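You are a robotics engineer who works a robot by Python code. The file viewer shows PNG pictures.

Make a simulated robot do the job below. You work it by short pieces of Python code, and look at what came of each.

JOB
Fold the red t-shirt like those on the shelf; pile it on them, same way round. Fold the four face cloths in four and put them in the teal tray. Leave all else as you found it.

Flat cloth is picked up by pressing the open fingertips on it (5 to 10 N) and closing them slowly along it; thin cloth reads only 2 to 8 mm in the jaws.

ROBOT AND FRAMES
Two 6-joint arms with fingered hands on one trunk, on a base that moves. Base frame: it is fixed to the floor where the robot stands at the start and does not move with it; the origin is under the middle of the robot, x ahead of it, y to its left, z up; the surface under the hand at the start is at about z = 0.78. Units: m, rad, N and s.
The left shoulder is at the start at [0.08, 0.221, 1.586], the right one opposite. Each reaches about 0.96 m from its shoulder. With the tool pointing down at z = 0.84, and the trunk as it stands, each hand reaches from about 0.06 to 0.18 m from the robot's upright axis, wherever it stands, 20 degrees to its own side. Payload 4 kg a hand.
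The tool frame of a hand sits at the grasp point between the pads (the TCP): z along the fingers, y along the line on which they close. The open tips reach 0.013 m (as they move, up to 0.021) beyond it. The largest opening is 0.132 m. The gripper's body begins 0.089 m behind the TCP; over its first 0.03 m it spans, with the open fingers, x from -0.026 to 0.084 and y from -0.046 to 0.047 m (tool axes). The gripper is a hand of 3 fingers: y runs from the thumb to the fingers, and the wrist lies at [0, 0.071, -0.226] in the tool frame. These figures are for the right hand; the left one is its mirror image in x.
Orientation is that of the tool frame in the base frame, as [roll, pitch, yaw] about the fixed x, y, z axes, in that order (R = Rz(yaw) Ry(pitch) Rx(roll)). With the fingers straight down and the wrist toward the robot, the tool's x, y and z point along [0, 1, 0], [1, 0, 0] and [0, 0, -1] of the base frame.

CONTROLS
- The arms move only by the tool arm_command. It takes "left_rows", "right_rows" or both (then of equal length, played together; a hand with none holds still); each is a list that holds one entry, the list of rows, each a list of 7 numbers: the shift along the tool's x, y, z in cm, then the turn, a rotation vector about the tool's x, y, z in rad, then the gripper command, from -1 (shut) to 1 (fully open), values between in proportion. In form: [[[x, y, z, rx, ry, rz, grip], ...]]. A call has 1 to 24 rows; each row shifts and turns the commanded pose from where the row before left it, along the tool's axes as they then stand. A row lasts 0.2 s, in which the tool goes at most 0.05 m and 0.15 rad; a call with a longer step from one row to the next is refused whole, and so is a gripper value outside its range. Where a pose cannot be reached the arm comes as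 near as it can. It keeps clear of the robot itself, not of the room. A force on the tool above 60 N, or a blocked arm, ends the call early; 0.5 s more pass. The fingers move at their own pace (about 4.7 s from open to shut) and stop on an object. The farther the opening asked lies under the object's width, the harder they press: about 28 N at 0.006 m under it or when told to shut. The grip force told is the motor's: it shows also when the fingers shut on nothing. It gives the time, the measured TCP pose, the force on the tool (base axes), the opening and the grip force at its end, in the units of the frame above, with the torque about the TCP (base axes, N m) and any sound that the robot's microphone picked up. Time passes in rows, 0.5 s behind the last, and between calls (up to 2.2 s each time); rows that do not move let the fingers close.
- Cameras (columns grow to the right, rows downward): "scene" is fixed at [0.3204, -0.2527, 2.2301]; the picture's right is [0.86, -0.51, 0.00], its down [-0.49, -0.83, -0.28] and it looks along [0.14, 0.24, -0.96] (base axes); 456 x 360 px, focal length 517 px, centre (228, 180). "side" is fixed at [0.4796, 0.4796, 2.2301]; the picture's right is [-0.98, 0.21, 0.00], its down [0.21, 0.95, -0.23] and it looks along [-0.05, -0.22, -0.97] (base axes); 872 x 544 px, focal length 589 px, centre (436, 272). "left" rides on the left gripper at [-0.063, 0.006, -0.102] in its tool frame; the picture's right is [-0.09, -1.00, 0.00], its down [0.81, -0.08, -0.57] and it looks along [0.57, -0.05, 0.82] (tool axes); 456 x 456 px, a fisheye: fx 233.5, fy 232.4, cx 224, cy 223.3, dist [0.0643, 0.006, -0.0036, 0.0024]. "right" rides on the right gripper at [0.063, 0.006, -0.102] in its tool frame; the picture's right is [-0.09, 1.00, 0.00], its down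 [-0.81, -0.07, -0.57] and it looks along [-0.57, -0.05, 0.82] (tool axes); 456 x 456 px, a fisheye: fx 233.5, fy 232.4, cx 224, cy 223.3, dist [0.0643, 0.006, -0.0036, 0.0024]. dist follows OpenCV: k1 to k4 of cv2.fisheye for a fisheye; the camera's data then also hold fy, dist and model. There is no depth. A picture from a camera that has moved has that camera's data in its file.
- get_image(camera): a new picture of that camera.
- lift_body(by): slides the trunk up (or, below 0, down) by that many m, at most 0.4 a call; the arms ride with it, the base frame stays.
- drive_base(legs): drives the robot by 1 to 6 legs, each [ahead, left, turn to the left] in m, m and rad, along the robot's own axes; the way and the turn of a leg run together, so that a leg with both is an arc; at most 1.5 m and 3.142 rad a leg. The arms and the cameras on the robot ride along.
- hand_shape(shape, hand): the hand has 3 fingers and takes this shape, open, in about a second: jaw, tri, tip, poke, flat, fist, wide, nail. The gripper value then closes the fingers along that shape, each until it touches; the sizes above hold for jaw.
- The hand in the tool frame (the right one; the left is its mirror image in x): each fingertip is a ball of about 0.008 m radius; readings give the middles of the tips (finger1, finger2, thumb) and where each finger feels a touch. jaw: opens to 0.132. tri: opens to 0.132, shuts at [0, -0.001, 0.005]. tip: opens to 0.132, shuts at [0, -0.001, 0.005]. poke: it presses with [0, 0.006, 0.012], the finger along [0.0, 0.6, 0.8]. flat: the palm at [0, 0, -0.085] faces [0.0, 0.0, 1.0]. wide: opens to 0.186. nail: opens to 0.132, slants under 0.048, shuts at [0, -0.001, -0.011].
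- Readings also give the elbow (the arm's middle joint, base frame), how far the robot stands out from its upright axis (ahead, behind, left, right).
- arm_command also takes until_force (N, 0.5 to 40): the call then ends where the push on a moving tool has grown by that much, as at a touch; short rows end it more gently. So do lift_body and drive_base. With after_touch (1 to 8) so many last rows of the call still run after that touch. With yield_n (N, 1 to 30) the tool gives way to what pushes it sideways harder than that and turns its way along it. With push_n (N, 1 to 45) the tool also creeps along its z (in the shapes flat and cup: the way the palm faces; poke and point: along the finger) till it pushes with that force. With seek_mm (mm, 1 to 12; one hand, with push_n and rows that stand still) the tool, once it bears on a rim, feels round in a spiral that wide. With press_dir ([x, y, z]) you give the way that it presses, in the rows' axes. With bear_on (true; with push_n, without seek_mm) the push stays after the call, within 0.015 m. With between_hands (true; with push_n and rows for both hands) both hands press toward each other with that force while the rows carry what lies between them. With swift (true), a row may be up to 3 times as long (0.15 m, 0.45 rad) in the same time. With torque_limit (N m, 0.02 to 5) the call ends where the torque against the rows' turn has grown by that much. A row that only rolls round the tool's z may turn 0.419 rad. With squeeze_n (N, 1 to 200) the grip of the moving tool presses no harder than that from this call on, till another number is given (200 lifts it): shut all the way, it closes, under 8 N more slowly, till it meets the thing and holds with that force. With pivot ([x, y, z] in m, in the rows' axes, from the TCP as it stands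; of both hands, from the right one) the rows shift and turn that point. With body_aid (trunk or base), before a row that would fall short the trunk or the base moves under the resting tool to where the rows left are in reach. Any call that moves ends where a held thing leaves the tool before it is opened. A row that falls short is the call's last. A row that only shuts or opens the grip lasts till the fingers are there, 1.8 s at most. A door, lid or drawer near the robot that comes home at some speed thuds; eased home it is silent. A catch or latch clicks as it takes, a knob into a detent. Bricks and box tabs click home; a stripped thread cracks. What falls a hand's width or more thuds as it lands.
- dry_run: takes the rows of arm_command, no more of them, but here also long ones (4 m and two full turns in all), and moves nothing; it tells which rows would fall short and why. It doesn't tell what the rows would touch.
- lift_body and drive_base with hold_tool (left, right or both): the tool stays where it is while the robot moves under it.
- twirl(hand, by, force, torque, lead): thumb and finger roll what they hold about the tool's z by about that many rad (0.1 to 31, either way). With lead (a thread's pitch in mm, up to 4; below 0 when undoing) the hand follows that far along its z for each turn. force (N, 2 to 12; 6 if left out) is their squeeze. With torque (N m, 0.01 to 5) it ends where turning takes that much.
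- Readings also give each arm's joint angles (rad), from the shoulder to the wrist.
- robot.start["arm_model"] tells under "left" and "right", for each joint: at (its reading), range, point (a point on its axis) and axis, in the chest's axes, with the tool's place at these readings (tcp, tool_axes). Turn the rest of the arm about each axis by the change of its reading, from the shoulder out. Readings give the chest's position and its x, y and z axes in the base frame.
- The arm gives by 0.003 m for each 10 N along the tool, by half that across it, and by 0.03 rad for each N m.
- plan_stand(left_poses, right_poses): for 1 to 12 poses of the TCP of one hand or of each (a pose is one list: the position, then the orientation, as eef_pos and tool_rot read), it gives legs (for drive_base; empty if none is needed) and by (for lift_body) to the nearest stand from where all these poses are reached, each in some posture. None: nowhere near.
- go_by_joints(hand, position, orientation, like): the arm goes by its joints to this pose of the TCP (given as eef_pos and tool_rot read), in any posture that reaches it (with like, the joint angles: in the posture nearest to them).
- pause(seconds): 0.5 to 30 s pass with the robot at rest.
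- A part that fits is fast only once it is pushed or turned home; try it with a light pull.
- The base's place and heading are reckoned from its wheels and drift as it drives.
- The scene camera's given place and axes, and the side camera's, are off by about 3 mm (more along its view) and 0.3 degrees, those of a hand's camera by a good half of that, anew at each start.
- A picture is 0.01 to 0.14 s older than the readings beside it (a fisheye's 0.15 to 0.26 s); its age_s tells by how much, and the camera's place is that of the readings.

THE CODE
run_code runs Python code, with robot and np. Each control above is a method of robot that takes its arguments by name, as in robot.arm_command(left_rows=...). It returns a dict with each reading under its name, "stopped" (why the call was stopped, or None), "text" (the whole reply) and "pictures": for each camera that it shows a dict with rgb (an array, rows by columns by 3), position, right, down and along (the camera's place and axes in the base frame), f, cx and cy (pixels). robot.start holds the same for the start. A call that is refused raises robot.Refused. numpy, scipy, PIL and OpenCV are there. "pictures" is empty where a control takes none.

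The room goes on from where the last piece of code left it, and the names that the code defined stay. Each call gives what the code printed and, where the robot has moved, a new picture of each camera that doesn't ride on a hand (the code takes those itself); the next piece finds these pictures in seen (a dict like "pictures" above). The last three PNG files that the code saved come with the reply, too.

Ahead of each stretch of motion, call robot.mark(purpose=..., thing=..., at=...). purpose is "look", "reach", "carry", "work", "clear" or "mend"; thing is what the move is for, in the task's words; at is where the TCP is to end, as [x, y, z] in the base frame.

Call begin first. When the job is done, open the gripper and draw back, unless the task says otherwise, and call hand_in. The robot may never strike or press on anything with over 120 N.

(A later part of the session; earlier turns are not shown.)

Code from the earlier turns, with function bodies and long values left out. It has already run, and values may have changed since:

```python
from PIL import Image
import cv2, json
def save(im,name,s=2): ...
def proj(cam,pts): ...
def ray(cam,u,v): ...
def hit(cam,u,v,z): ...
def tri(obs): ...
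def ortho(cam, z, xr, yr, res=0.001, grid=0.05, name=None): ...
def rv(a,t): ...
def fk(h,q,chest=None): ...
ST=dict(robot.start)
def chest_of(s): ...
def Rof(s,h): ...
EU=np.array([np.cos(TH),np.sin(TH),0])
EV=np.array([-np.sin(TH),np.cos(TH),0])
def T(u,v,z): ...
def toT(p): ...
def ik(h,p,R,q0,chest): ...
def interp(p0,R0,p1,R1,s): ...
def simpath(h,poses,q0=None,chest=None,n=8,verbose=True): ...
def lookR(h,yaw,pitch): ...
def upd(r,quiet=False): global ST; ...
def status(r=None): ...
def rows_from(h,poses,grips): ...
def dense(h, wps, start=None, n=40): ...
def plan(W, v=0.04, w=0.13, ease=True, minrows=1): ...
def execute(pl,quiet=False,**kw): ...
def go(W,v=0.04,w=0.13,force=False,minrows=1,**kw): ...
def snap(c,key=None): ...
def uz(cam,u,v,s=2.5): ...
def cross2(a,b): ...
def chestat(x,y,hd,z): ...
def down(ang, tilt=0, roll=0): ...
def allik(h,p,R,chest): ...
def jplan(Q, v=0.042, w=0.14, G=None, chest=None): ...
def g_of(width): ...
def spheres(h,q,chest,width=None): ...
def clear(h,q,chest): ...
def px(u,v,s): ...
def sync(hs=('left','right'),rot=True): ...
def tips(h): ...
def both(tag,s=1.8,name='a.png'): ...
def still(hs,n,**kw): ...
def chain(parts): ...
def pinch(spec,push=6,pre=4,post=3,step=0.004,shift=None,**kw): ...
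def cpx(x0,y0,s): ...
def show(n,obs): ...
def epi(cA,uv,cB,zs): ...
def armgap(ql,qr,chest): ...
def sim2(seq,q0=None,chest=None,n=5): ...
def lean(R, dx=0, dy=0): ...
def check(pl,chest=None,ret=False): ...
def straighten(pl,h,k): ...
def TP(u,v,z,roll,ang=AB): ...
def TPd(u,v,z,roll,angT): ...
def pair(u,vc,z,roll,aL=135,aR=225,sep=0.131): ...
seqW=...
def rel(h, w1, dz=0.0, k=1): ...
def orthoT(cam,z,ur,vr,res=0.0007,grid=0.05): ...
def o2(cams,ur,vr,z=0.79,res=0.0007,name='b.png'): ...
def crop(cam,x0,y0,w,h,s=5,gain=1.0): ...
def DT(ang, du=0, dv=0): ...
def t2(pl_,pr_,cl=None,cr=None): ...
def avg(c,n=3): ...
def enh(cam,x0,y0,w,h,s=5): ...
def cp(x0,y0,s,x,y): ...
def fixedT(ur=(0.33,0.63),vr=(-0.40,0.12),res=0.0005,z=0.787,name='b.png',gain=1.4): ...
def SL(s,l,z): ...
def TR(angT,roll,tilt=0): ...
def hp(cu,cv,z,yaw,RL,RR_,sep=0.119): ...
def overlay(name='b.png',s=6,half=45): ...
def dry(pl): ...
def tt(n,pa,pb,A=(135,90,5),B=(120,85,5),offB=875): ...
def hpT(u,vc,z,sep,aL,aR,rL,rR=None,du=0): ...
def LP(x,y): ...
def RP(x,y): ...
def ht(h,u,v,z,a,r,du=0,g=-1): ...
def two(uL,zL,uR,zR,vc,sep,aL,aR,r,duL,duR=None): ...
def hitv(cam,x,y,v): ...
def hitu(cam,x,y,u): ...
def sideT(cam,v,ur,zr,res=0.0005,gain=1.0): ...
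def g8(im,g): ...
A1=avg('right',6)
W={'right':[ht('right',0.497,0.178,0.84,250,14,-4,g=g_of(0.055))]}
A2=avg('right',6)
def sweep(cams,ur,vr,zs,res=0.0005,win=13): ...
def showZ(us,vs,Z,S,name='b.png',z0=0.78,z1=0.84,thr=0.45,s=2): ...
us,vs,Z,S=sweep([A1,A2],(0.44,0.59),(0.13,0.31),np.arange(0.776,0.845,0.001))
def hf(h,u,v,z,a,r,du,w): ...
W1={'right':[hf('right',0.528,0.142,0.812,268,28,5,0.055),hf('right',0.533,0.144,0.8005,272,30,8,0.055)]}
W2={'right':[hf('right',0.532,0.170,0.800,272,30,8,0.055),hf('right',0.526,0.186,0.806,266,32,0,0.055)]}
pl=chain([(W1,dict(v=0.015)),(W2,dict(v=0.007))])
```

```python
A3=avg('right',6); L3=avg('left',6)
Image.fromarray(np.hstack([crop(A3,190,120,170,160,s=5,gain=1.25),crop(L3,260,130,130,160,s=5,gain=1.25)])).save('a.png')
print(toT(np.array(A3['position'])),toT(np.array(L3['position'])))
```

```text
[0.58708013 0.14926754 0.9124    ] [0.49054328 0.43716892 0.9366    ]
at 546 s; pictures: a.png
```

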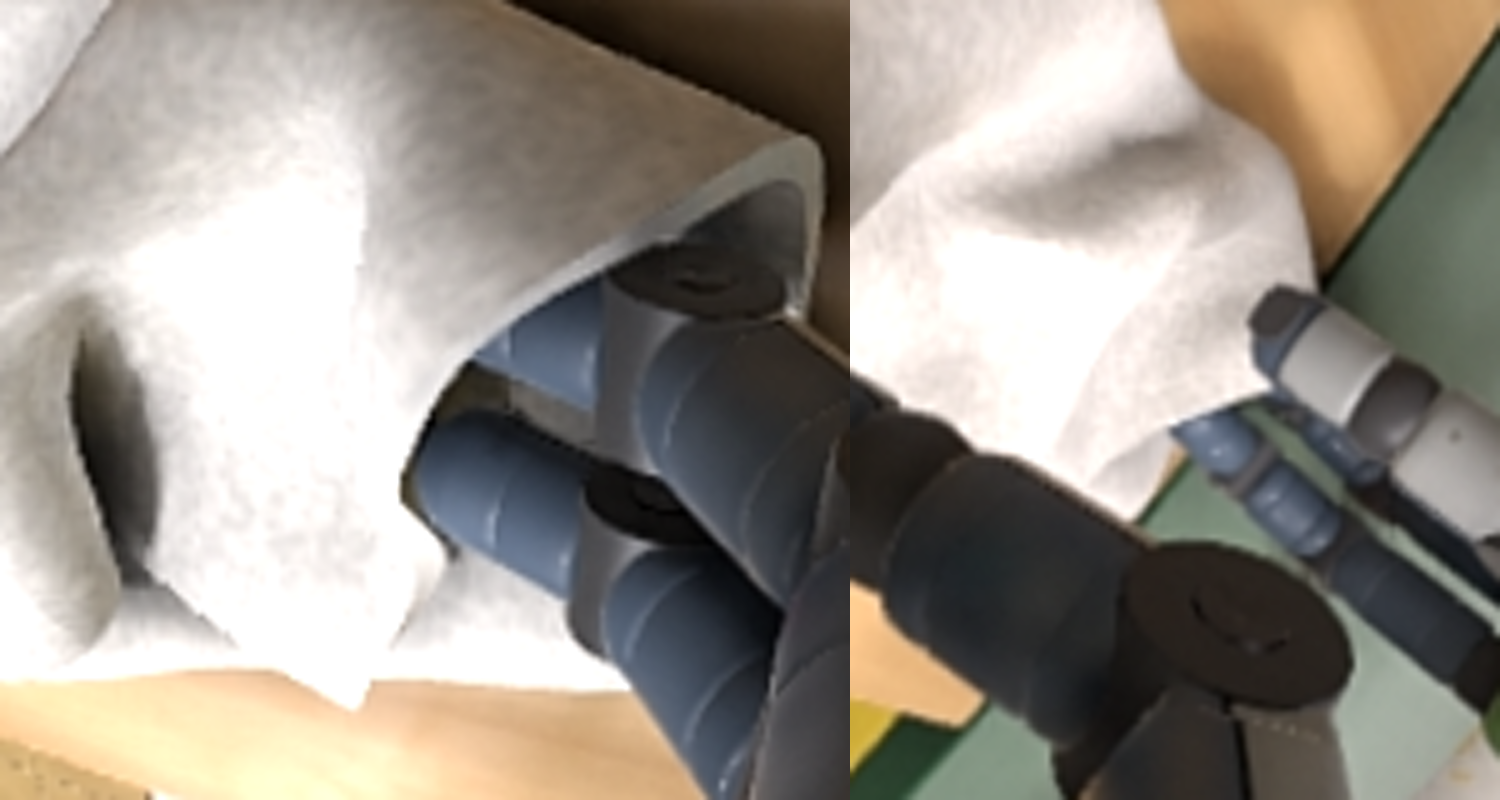

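```python
print(toT(hit(A3,262,261.6,0.806)),toT(hit(A3,222,236,0.803)),toT(hit(A3,279,231,0.805)),toT(hit(A3,270,219,0.815)))
W={'right':[hf('right',0.521,0.196,0.8075,262,34,-2,0.055),hf('right',0.509,0.206,0.812,254,36,-4,0.05)]}
pl=plan(W,v=0.007)
if check(pl): r=execute(pl)
print(toT(tips('right')))
A4=avg('right',4); L4=avg('left',4)
Image.fromarray(np.hstack([crop(A4,170,120,190,170,s=5,gain=1.15),crop(L4,250,130,130,170,s=5,gain=1.15)])).save('a.png')
```

```text
[0.4747682  0.20410452 0.806     ] [0.48642927 0.23711048 0.803     ] [0.50351778 0.19158377 0.805     ] [0.51809441 0.19269574 0.815     ]
check right 5 rows err 0.0000 marg 0.42 jump 0.07 (0.102, 'palm', 'table2') [ 0.08  0.1   1.59  1.32 -1.37  1.67] max row 0.6 cm 0.068
  arm gap (0.084, 'fing', 'fing')
t=547.0 stopped=None chest z 1.341
  left [0.5186 0.2836 0.8486] T [0.47  0.358 0.849] dcmd [ 0.4 -0.1  0.6] drot 0.005 F [-1.3, -2.5, -0.8] w 0.0126 gf 27.5 (0.125, 'fing', 'trayN')
  right [0.5428 0.1487 0.835 ] T [0.514 0.228 0.835] dcmd [ 0.4 -0.9 -0.6] drot 0.003 F [1.8, 0.5, 1.7] w 0.0497 gf 0.0 (0.104, 'palm', 'table2')
[[0.52079559 0.20152333 0.81256543]
 [0.49805599 0.20838489 0.81101648]
 [0.521787   0.25710073 0.85141977]]
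at 547 s; pictures: scene, side, a.png
```

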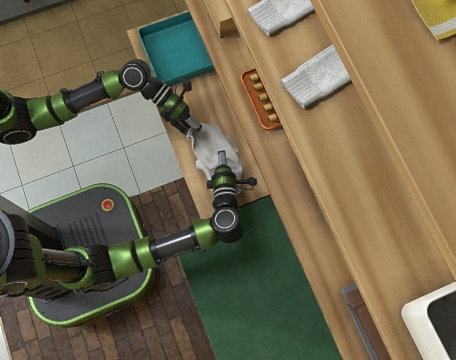

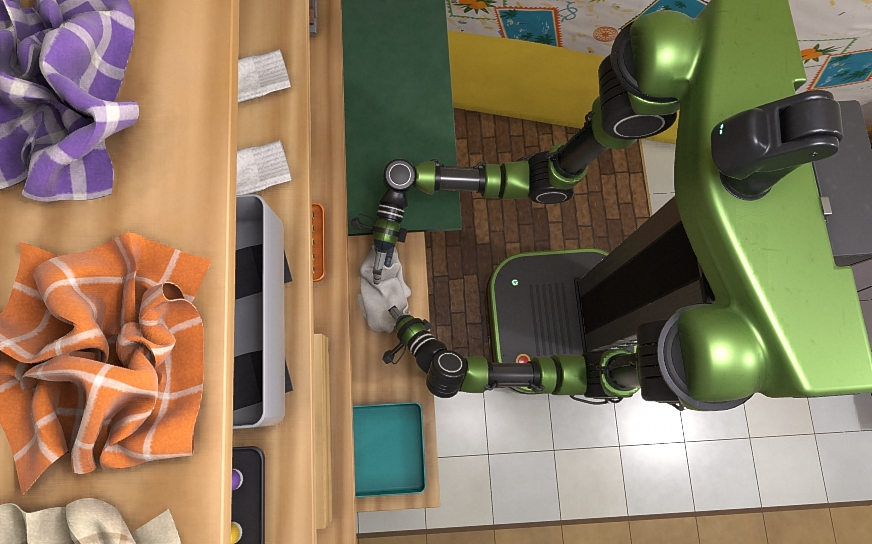

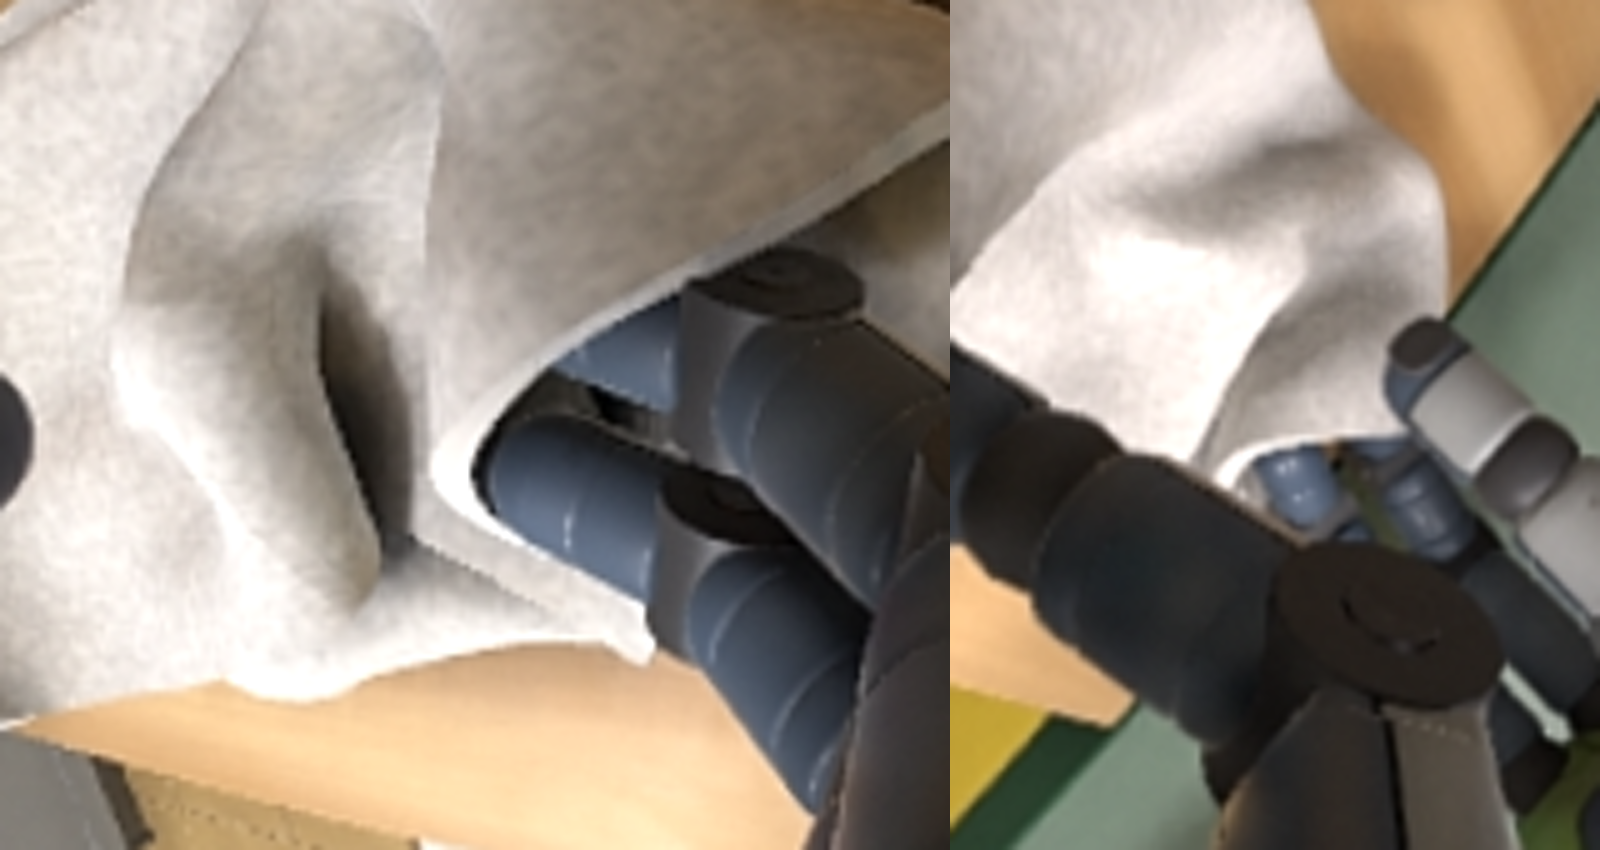

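```python
X,e=tri([(A4,261,216),(L4,305,223.5)]); print(toT(X),e)
# edge curve: intersect the two views
er=[(455,480),(470,430),(520,385),(600,320),(700,262),(800,200)]
el=np.array([(1222,480),(1240,458),(1280,443),(1330,437),(1400,432)],float); el=np.c_[250+(el[:,0]-950)/5,130+el[:,1]/5]
eld=np.vstack([np.linspace(el[i],el[i+1],20) for i in range(len(el)-1)])
for x,y in er:
    best=min(((np.abs(np.concatenate(tri([(A4,170+x/5,120+y/5),(L4,a,b)])[1])).sum(),a,b) for a,b in eld))
    X,e=tri([(A4,170+x/5,120+y/5),(L4,best[1],best[2])]); print((x,y),np.round(toT(X),4),best)
print('H',toT(hit(A4,170+650/5,120+660/5,0.806)))
print('valley',toT(hit(A4,170+400/5,120+545/5,0.80)))
```

```text
[0.49370808 0.22306527 0.81144715] [array([1.7, 8.9]), array([ 1.5, -5.1])]
(455, 480) [0.5051 0.2152 0.8223] (np.float64(0.0), np.float64(323.36842105263156), np.float64(217.71578947368423))
(470, 430) [0.5136 0.2077 0.8284] (np.float64(0.0), np.float64(334.8421052631579), np.float64(216.7684210526316))
(520, 385) [0.5182 0.2005 0.8295] (np.float64(1.2999999999999998), np.float64(340.0), np.float64(216.4))
(600, 320) [0.5208 0.1931 0.8256] (np.float64(8.4), np.float64(340.0), np.float64(216.4))
(700, 262) [0.5231 0.1842 0.8213] (np.float64(13.599999999999998), np.float64(340.0), np.float64(216.4))
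(800, 200) [0.5255 0.1754 0.8171] (np.float64(19.099999999999998), np.float64(340.0), np.float64(216.4))
H [0.47308846 0.20384951 0.806     ]
valley [0.48359814 0.24263193 0.8       ]
at 547 s; pictures: none, as the robot has not moved
```

```python
W={'right':[hf('right',0.509,0.206,0.811,254,34,-4,0.028),hf('right',0.509,0.206,0.809,254,30,-4,0.017),hf('right',0.509,0.207,0.806,254,14,-4,0.015)]}
pl=chain([({'right':W['right'][:2]},dict(minrows=7)),({'right':W['right'][2:]},dict(minrows=4))])
if check(pl): r=execute(pl)
A5=avg('right',3)
r=pinch({'right':0.5},push=None,pre=0,post=3)
A6=avg('right',3); L6=avg('left',3)
Image.fromarray(np.hstack([crop(A5,160,120,150,170,s=4,gain=1.15),crop(A6,160,120,150,170,s=4,gain=1.15),crop(L6,250,130,110,170,s=4,gain=1.15)])).save('a.png')
```

```text
check right 11 rows err 0.0000 marg 0.62 jump 0.11 (0.092, 'wrist', 'shelf1') [-0.05  0.14  1.66  0.88 -1.39  1.9 ] max row 0.5 cm 0.093
  arm gap (0.078, 'tip', 'fing')
t=549.6 stopped=None chest z 1.341
  left [0.5186 0.2837 0.8486] T [0.47  0.358 0.849] dcmd [0.4 0.  0.6] drot 0.005 F [-1.5, -2.8, -0.6] w 0.0126 gf 28.2 (0.125, 'fing', 'trayN')
  right [0.5392 0.1401 0.8141] T [0.512 0.219 0.814] dcmd [-0.2 -1.2 -0.5] drot 0.002 F [1.0, 0.1, 1.3] w 0.0162 gf 0.0 (0.093, 'wrist', 'shelf1')
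t=551.6 stopped=None chest z 1.341
  left [0.5185 0.2836 0.8486] T [0.47  0.358 0.849] dcmd [ 0.3 -0.1  0.6] drot 0.005 F [-0.9, -2.7, -0.9] w 0.0126 gf 28.6 (0.125, 'fing', 'trayN')
  right [0.5384 0.1384 0.8133] T [0.512 0.217 0.813] dcmd [0. 0. 0.] drot 0.004 F [0.7, 0.6, 1.1] w 0.0083 gf 27.7 (0.094, 'wrist', 'shelf1')
right [[0.0122, 0.0084, 0.0029], [-0.0123, 0.007, 0.0031], [0.0002, -0.0056, -0.0001]]
at 552 s; pictures: scene, side, a.png
```

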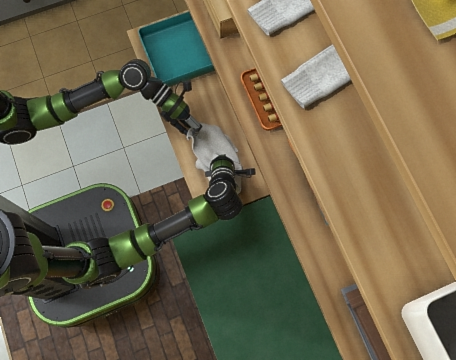

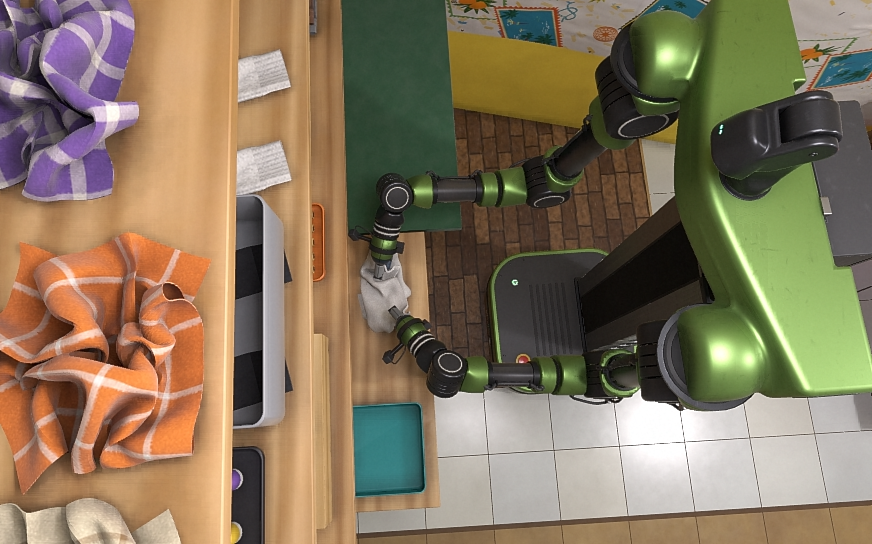

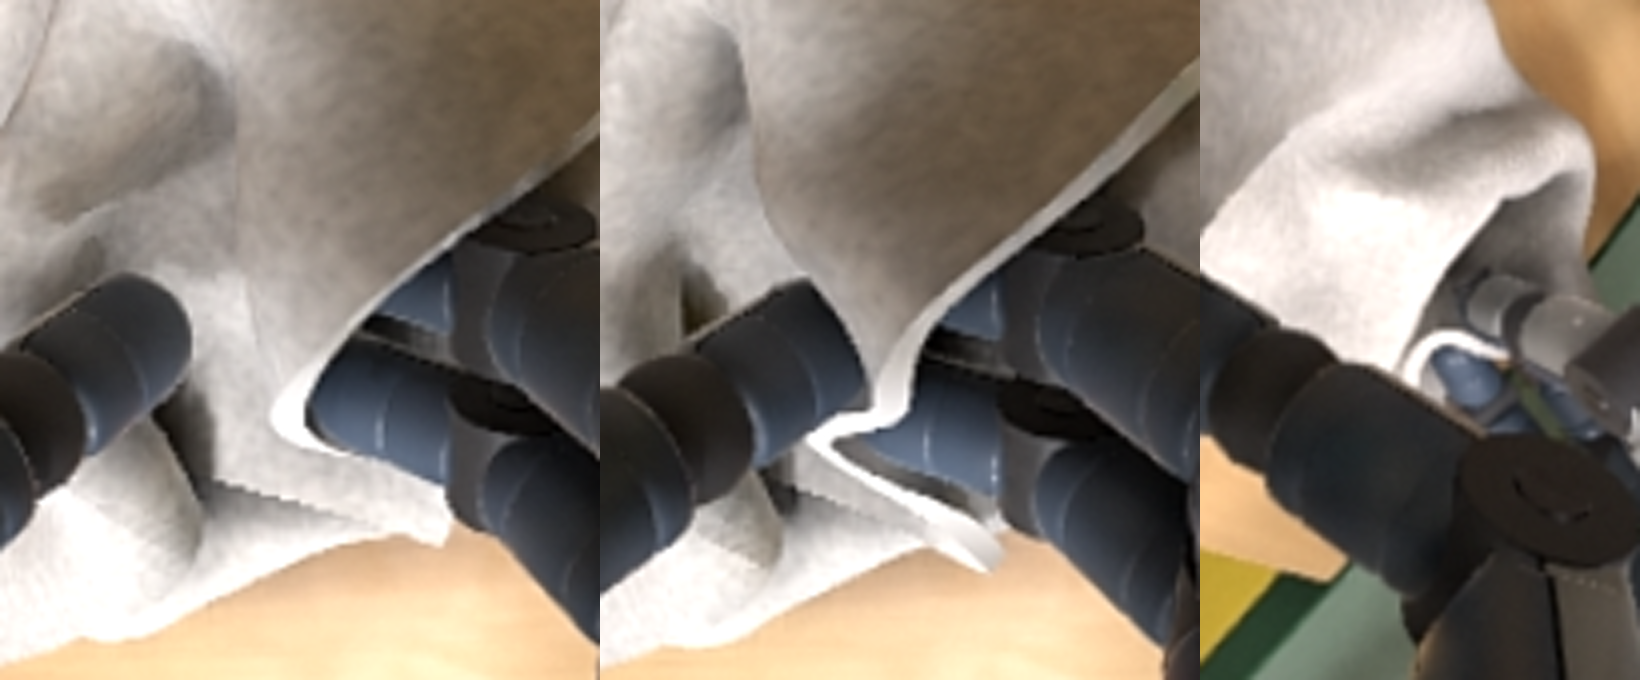

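```python
seq=[two(0.47,0.865,0.505,0.845,0.288,0.148,122,256,18,0,-5),two(0.462,0.91,0.485,0.90,0.295,0.165,116,260,18,-3,-7),two(0.45,0.96,0.465,0.955,0.30,0.18,110,264,18,-6,-9)]
robot.mark(purpose='work',thing='grey face cloth',at=[float(x) for x in seq[-1]['left'][0]])
pl=plan(seqW(seq),v=0.018,w=0.1); ok=check(pl)
if ok: r=execute(pl)
cl,cr=both('g4')
fixedT((0.36,0.62),(0.10,0.50),res=0.0006,name='c.png')
```

```text
check left 10 rows err 0.0000 marg 0.40 jump 0.10 (0.074, 'cam', 'shelf1') [-0.    0.06  2.16  0.93 -1.61  2.2 ] max row 1.5 cm 0.093
check right 10 rows err 0.0000 marg 0.28 jump 0.05 (0.06, 'wrist', 'shelf1') [ 0.01  0.13  2.06  1.02 -1.73  2.02] max row 1.7 cm 0.043
  arm gap (0.076, 'fing', 'fing')
t=554.1 stopped=None chest z 1.341
  left [0.5034 0.3183 0.9604] T [0.45 0.39 0.96] dcmd [ 0.1 -0.   0.4] drot 0.005 F [-1.4, -2.3, -1.3] w 0.0112 gf 28.1 (0.074, 'cam', 'shelf1')
  right [0.4914 0.1381 0.9552] T [0.465 0.21  0.955] dcmd [ 0.2 -0.   0.2] drot 0.003 F [1.1, 0.7, 0.4] w 0.0083 gf 28.0 (0.063, 'cam', 'shelf1')
at 555 s; pictures: scene, side, a.png, c.png
```

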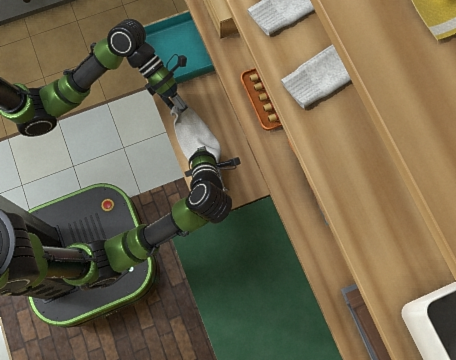

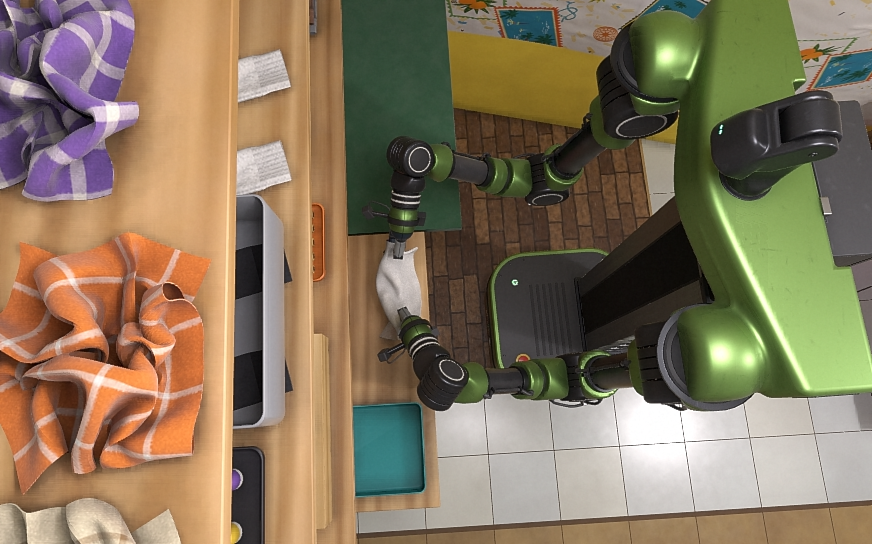

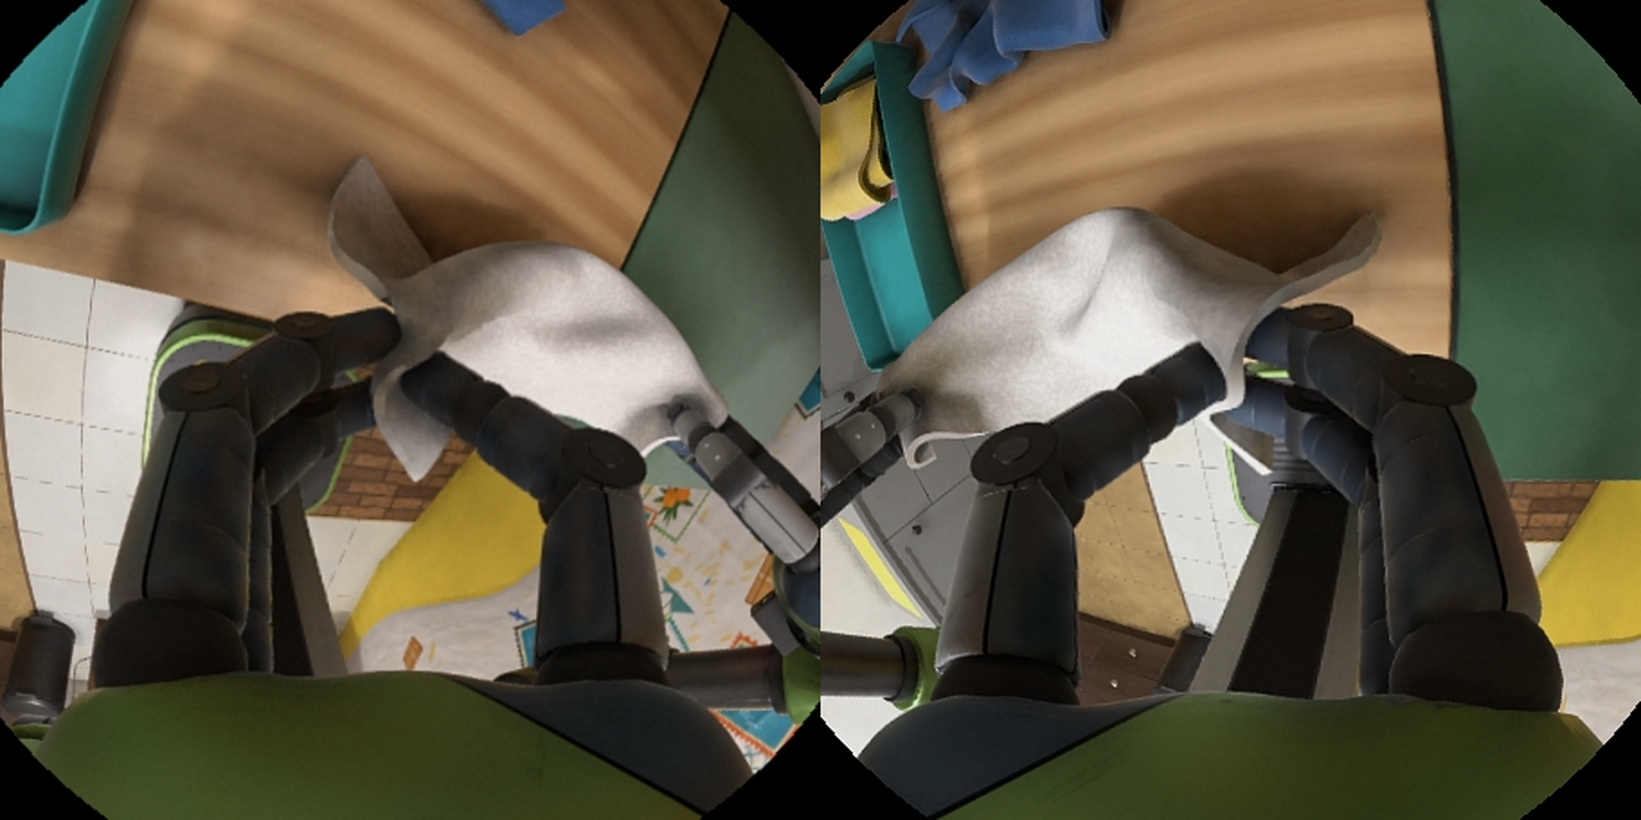

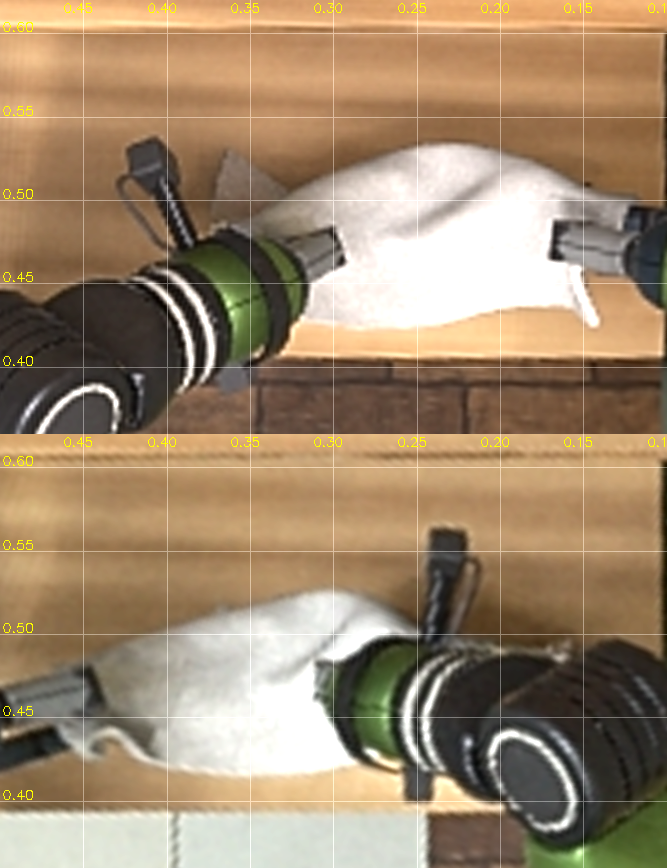

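```python
seq=[two(0.43,1.0,0.44,0.997,0.307,0.19,106,266,17,-6,-8),two(0.405,1.04,0.41,1.04,0.312,0.198,102,268,16,-4,-5)]
robot.mark(purpose='work',thing='grey face cloth',at=[float(x) for x in seq[-1]['left'][0]])
pl=plan(seqW(seq),v=0.018,w=0.1); ok=check(pl)
if ok and dry(pl): r=execute(pl)
cl,cr=both('g5')
fixedT((0.32,0.62),(0.10,0.50),res=0.0006,name='c.png')
```

```text
check left 7 rows err 0.0000 marg 0.07 jump 0.06 (0.061, 'cam', 'shelf1') [ 0.05  0.19  2.33  1.08 -1.93  2.4 ] max row 1.6 cm 0.026
check right 7 rows err 0.0000 marg 0.04 jump 0.06 (0.046, 'cam', 'shelf1') [-0.01  0.22  2.28  1.11 -1.97  2.34] max row 1.7 cm 0.021
  arm gap (0.102, 'fing', 'fing')
dry: ['every row is in reach']
t=556.9 stopped=None chest z 1.341
  left [0.4621 0.3456 1.0404] T [0.405 0.411 1.04 ] dcmd [ 0.2 -0.2  0.4] drot 0.003 F [-0.7, -1.9, -1.1] w 0.0112 gf 27.6 (0.072, 'cam', 'shelf1')
  right [0.4371 0.149  1.04  ] T [0.41  0.213 1.04 ] dcmd [-0.1 -0.3  0. ] drot 0.004 F [1.4, 0.4, 0.9] w 0.0083 gf 27.8 (0.062, 'cam', 'shelf1')
at 558 s; pictures: scene, side, a.png, c.png
```

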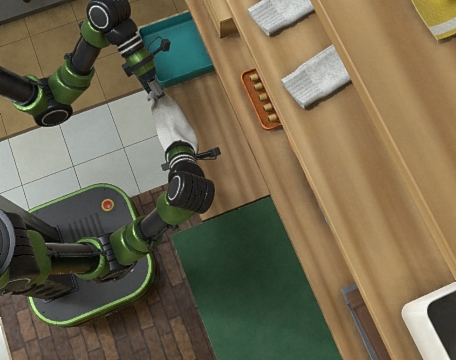

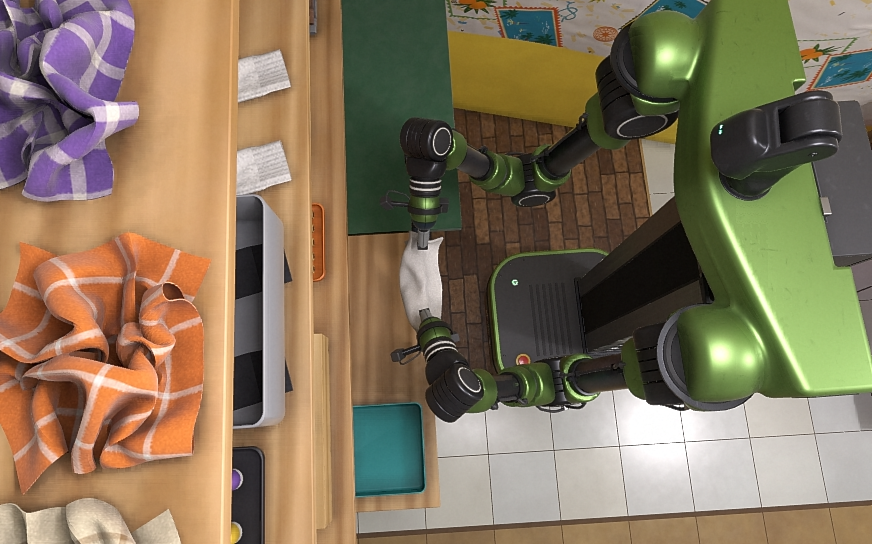

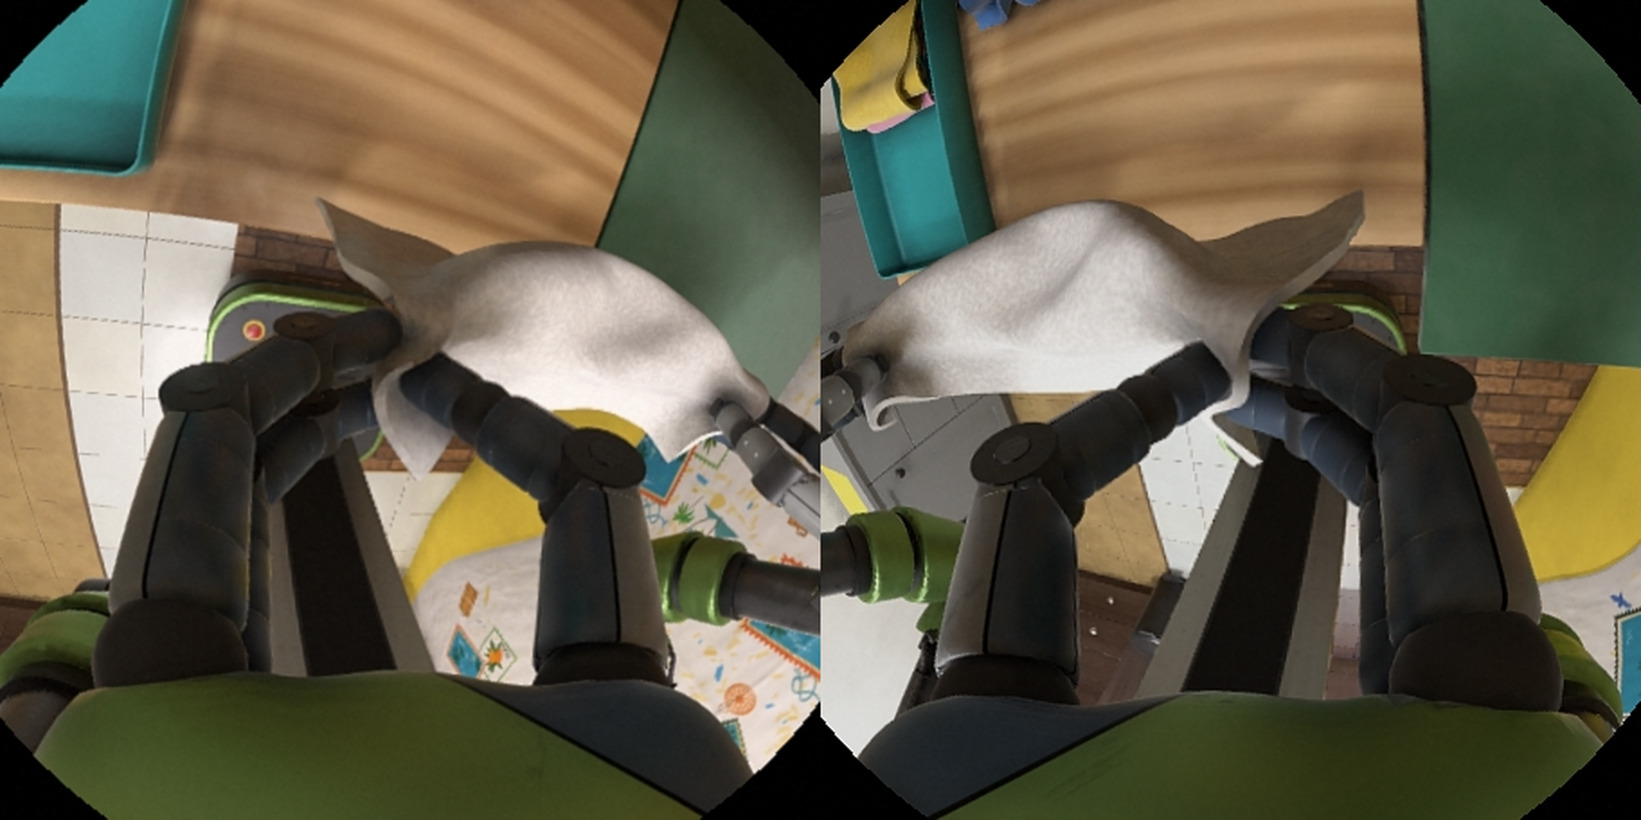

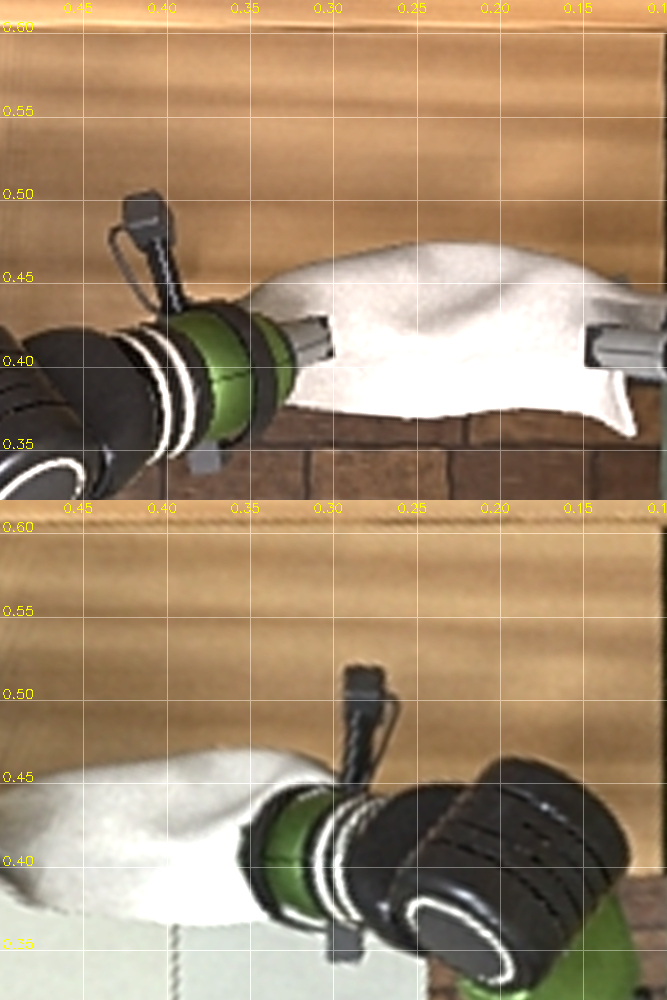

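```python
for z in (0.82,0.84,0.86): print(z,np.round(toT(hit(cl,*LP(320,198),z)),3),np.round(toT(hit(cr,*RP(1362,192),z)),3))
s=seen['side']
vc=0.312; sep=0.205
seq=[two(0.375,1.025,0.378,1.025,vc,sep,100,268,16,4,4),two(0.362,0.99,0.365,0.99,vc,sep,100,268,16,9,9),two(0.375,0.965,0.378,0.965,vc,sep,100,268,16,8,8),two(0.44,0.955,0.443,0.955,vc,sep,100,268,16,-3,-3)]
pl=plan(seqW(seq),v=0.018,w=0.1); ok=check(pl); dry(pl)
```

```text
0.82 [0.437 0.414 0.82 ] [0.45 0.17 0.82]
0.84 [0.438 0.417 0.84 ] [0.451 0.171 0.84 ]
0.86 [0.439 0.42  0.86 ] [0.452 0.171 0.86 ]
check left 11 rows err 0.0005 marg 0.00 jump 0.06 (0.073, 'cam', 'shelf1') [ 0.06  0.13  2.09  1.02 -1.82  2.13] max row 1.7 cm 0.068
check right 11 rows err 0.0021 marg 0.00 jump 0.06 (0.059, 'wrist', 'shelf1') [ 0.    0.16  2.06  1.04 -1.85  2.1 ] max row 1.7 cm 0.074
  arm gap (0.116, 'fing', 'fing')
dry: ['every row is in reach']
at 559 s; pictures: scene, side
```

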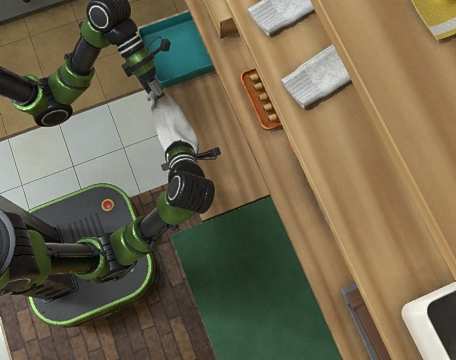

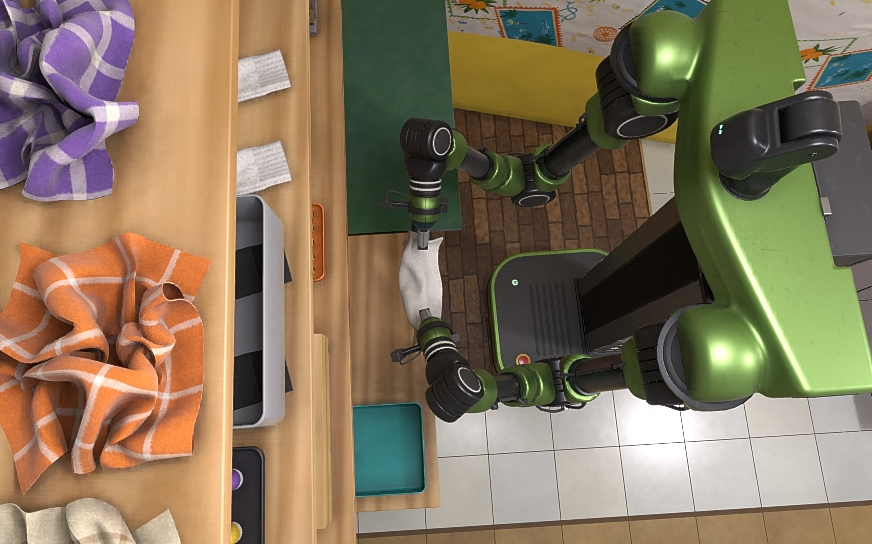

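```python
seq=[two(0.378,1.022,0.378,1.022,vc,sep,100,268,16,5,5),two(0.357,0.995,0.355,0.995,vc,sep,100,268,16,12,12)]
robot.mark(purpose='work',thing='grey face cloth',at=[float(x) for x in seq[-1]['left'][0]])
pl=plan(seqW(seq),v=0.016,w=0.1); ok=check(pl)
if ok: r=execute(pl)
cl,cr=both('g6')
```

```text
check left 6 rows err 0.0067 marg 0.00 jump 0.03 (0.072, 'cam', 'shelf1') [ 0.06  0.11  2.25  1.13 -2.01  2.5 ] max row 1.4 cm 0.063
check right 6 rows err 0.0059 marg 0.00 jump 0.05 (0.062, 'cam', 'shelf1') [-0.    0.12  2.22  1.18 -2.01  2.48] max row 1.4 cm 0.068
  arm gap (0.116, 'fing', 'fing')
at 559 s; pictures: a.png
```

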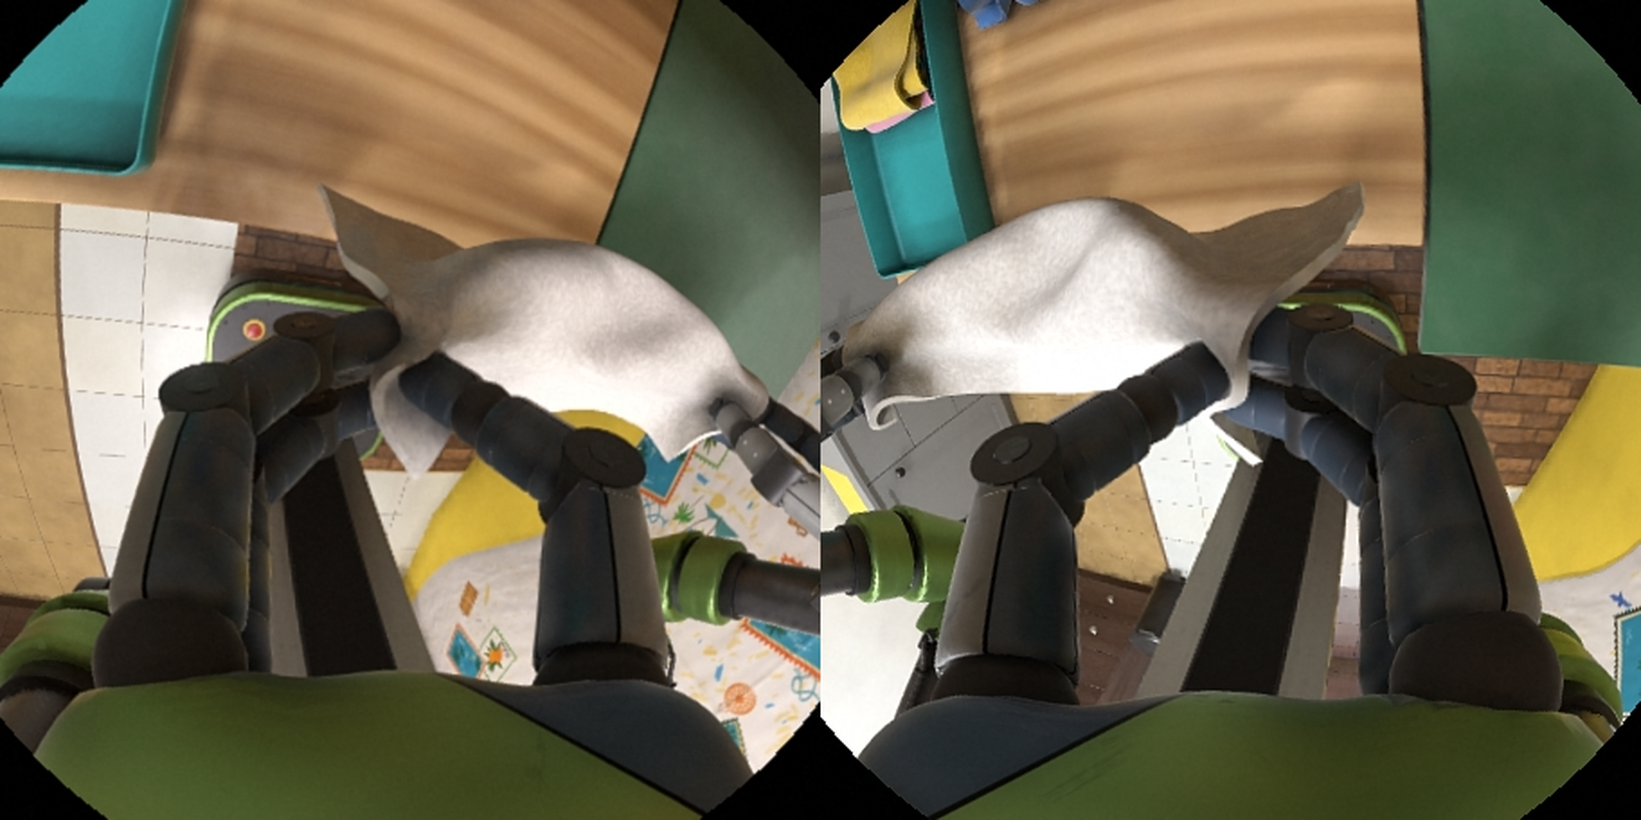

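```python
seq=[two(0.378,1.022,0.378,1.022,vc,sep,106,261,19,2,2),two(0.355,0.995,0.352,0.995,vc,sep,108,257,21,8,8)]
pl=plan(seqW(seq),v=0.016,w=0.1); ok=check(pl)
if ok:
    r=execute(pl)
    cl,cr=both('g6')
```

```text
check left 6 rows err 0.0000 marg 0.08 jump 0.04 (0.074, 'cam', 'shelf1') [ 0.11  0.02  2.35  1.1  -1.88  2.48] max row 1.4 cm 0.051
check right 6 rows err 0.0000 marg 0.05 jump 0.04 (0.064, 'cam', 'shelf1') [ 0.04  0.01  2.35  1.1  -1.86  2.48] max row 1.5 cm 0.071
  arm gap (0.117, 'fing', 'fing')
t=560.5 stopped=None chest z 1.341
  left [0.4131 0.3568 0.9957] T [0.355 0.415 0.996] dcmd [0.1 0.  0.7] drot 0.005 F [-0.6, -1.3, -0.2] w 0.0112 gf 28.6 (0.12, 'cam', 'shelf1')
  right [0.3796 0.1547 0.9955] T [0.352 0.21  0.996] dcmd [0.2 0.2 0.5] drot 0.003 F [1.3, 0.0, 1.7] w 0.0079 gf 27.7 (0.118, 'cam', 'shelf1')
at 560 s; pictures: scene, side, a.png
```

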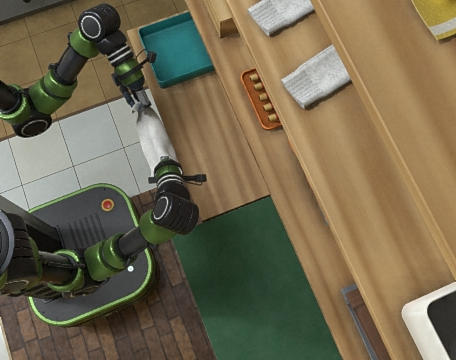

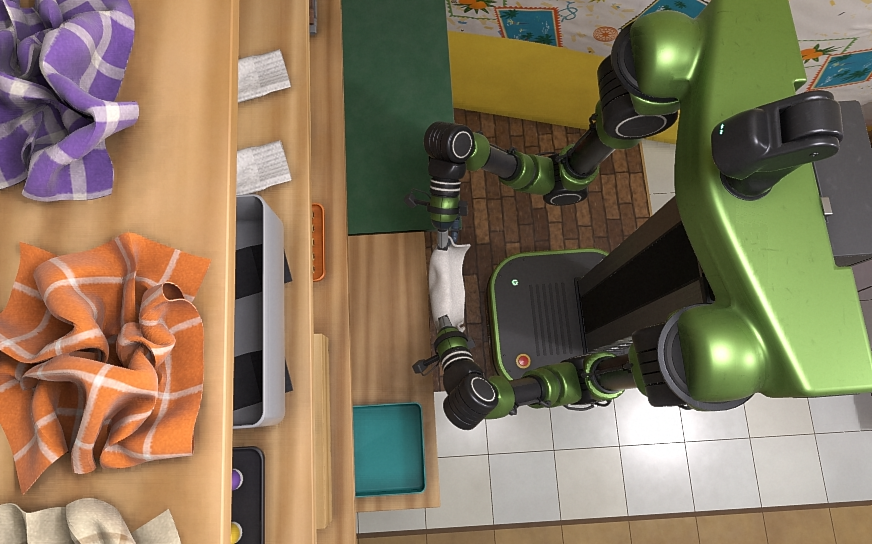

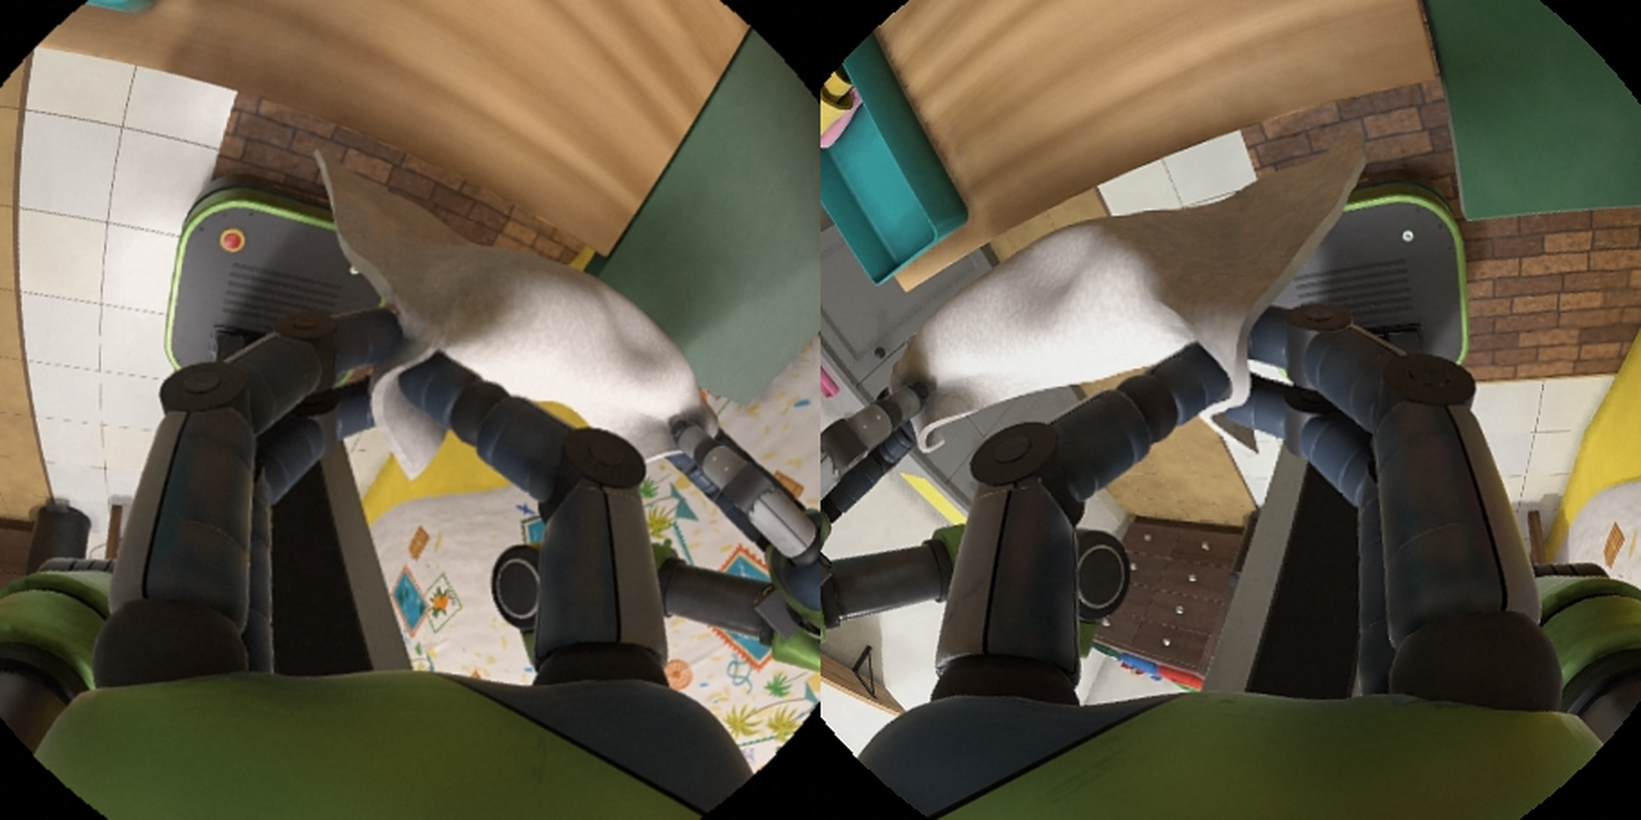

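```python
vc=0.312; sep=0.205
seq=[two(0.362,0.962,0.36,0.962,vc,sep,106,259,20,7,7),two(0.44,0.95,0.44,0.95,vc,sep,104,262,18,-3,-3),two(0.52,0.922,0.52,0.922,vc,sep,102,265,17,-14,-14),two(0.598,0.882,0.598,0.882,vc,sep,102,266,16,-25,-25)]
robot.mark(purpose='work',thing='grey face cloth',at=[float(x) for x in seq[-1]['left'][0]])
pl=plan(seqW(seq),v=0.02,w=0.1); ok=check(pl)
if ok and dry(pl):
    r=execute(pl)
    cl,cr=both('g7')
    fixedT((0.36,0.62),(0.12,0.50),res=0.0006,name='c.png',gain=1.15)
    o2([cl,cr],(0.38,0.64),(0.13,0.50),z=0.783,res=0.0006)
```

```text
check left 16 rows err 0.0000 marg 0.13 jump 0.07 (0.042, 'wrist', 'shelf1') [ 0.04  0.24  1.63  1.02 -1.37  1.54] max row 1.9 cm 0.043
check right 16 rows err 0.0000 marg 0.16 jump 0.07 (0.026, 'wrist', 'shelf1') [ 0.    0.26  1.61  0.98 -1.43  1.51] max row 1.9 cm 0.045
  arm gap (0.121, 'fing', 'fing')
dry: ['every row is in reach']
t=564.6 stopped=None chest z 1.341
  left [0.6532 0.3207 0.8825] T [0.598 0.415 0.882] dcmd [-0.1  0.3  0.5] drot 0.003 F [-1.6, -3.2, -1.2] w 0.0108 gf 28.1 (0.049, 'wrist', 'shelf1')
  right [0.623  0.1179 0.882 ] T [0.598 0.21  0.882] dcmd [0.4 0.2 0. ] drot 0.002 F [0.9, 1.5, -0.4] w 0.0083 gf 28.3 (0.033, 'wrist', 'shelf1')
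at 565 s; pictures: scene, side, a.png, c.png, b.png
```

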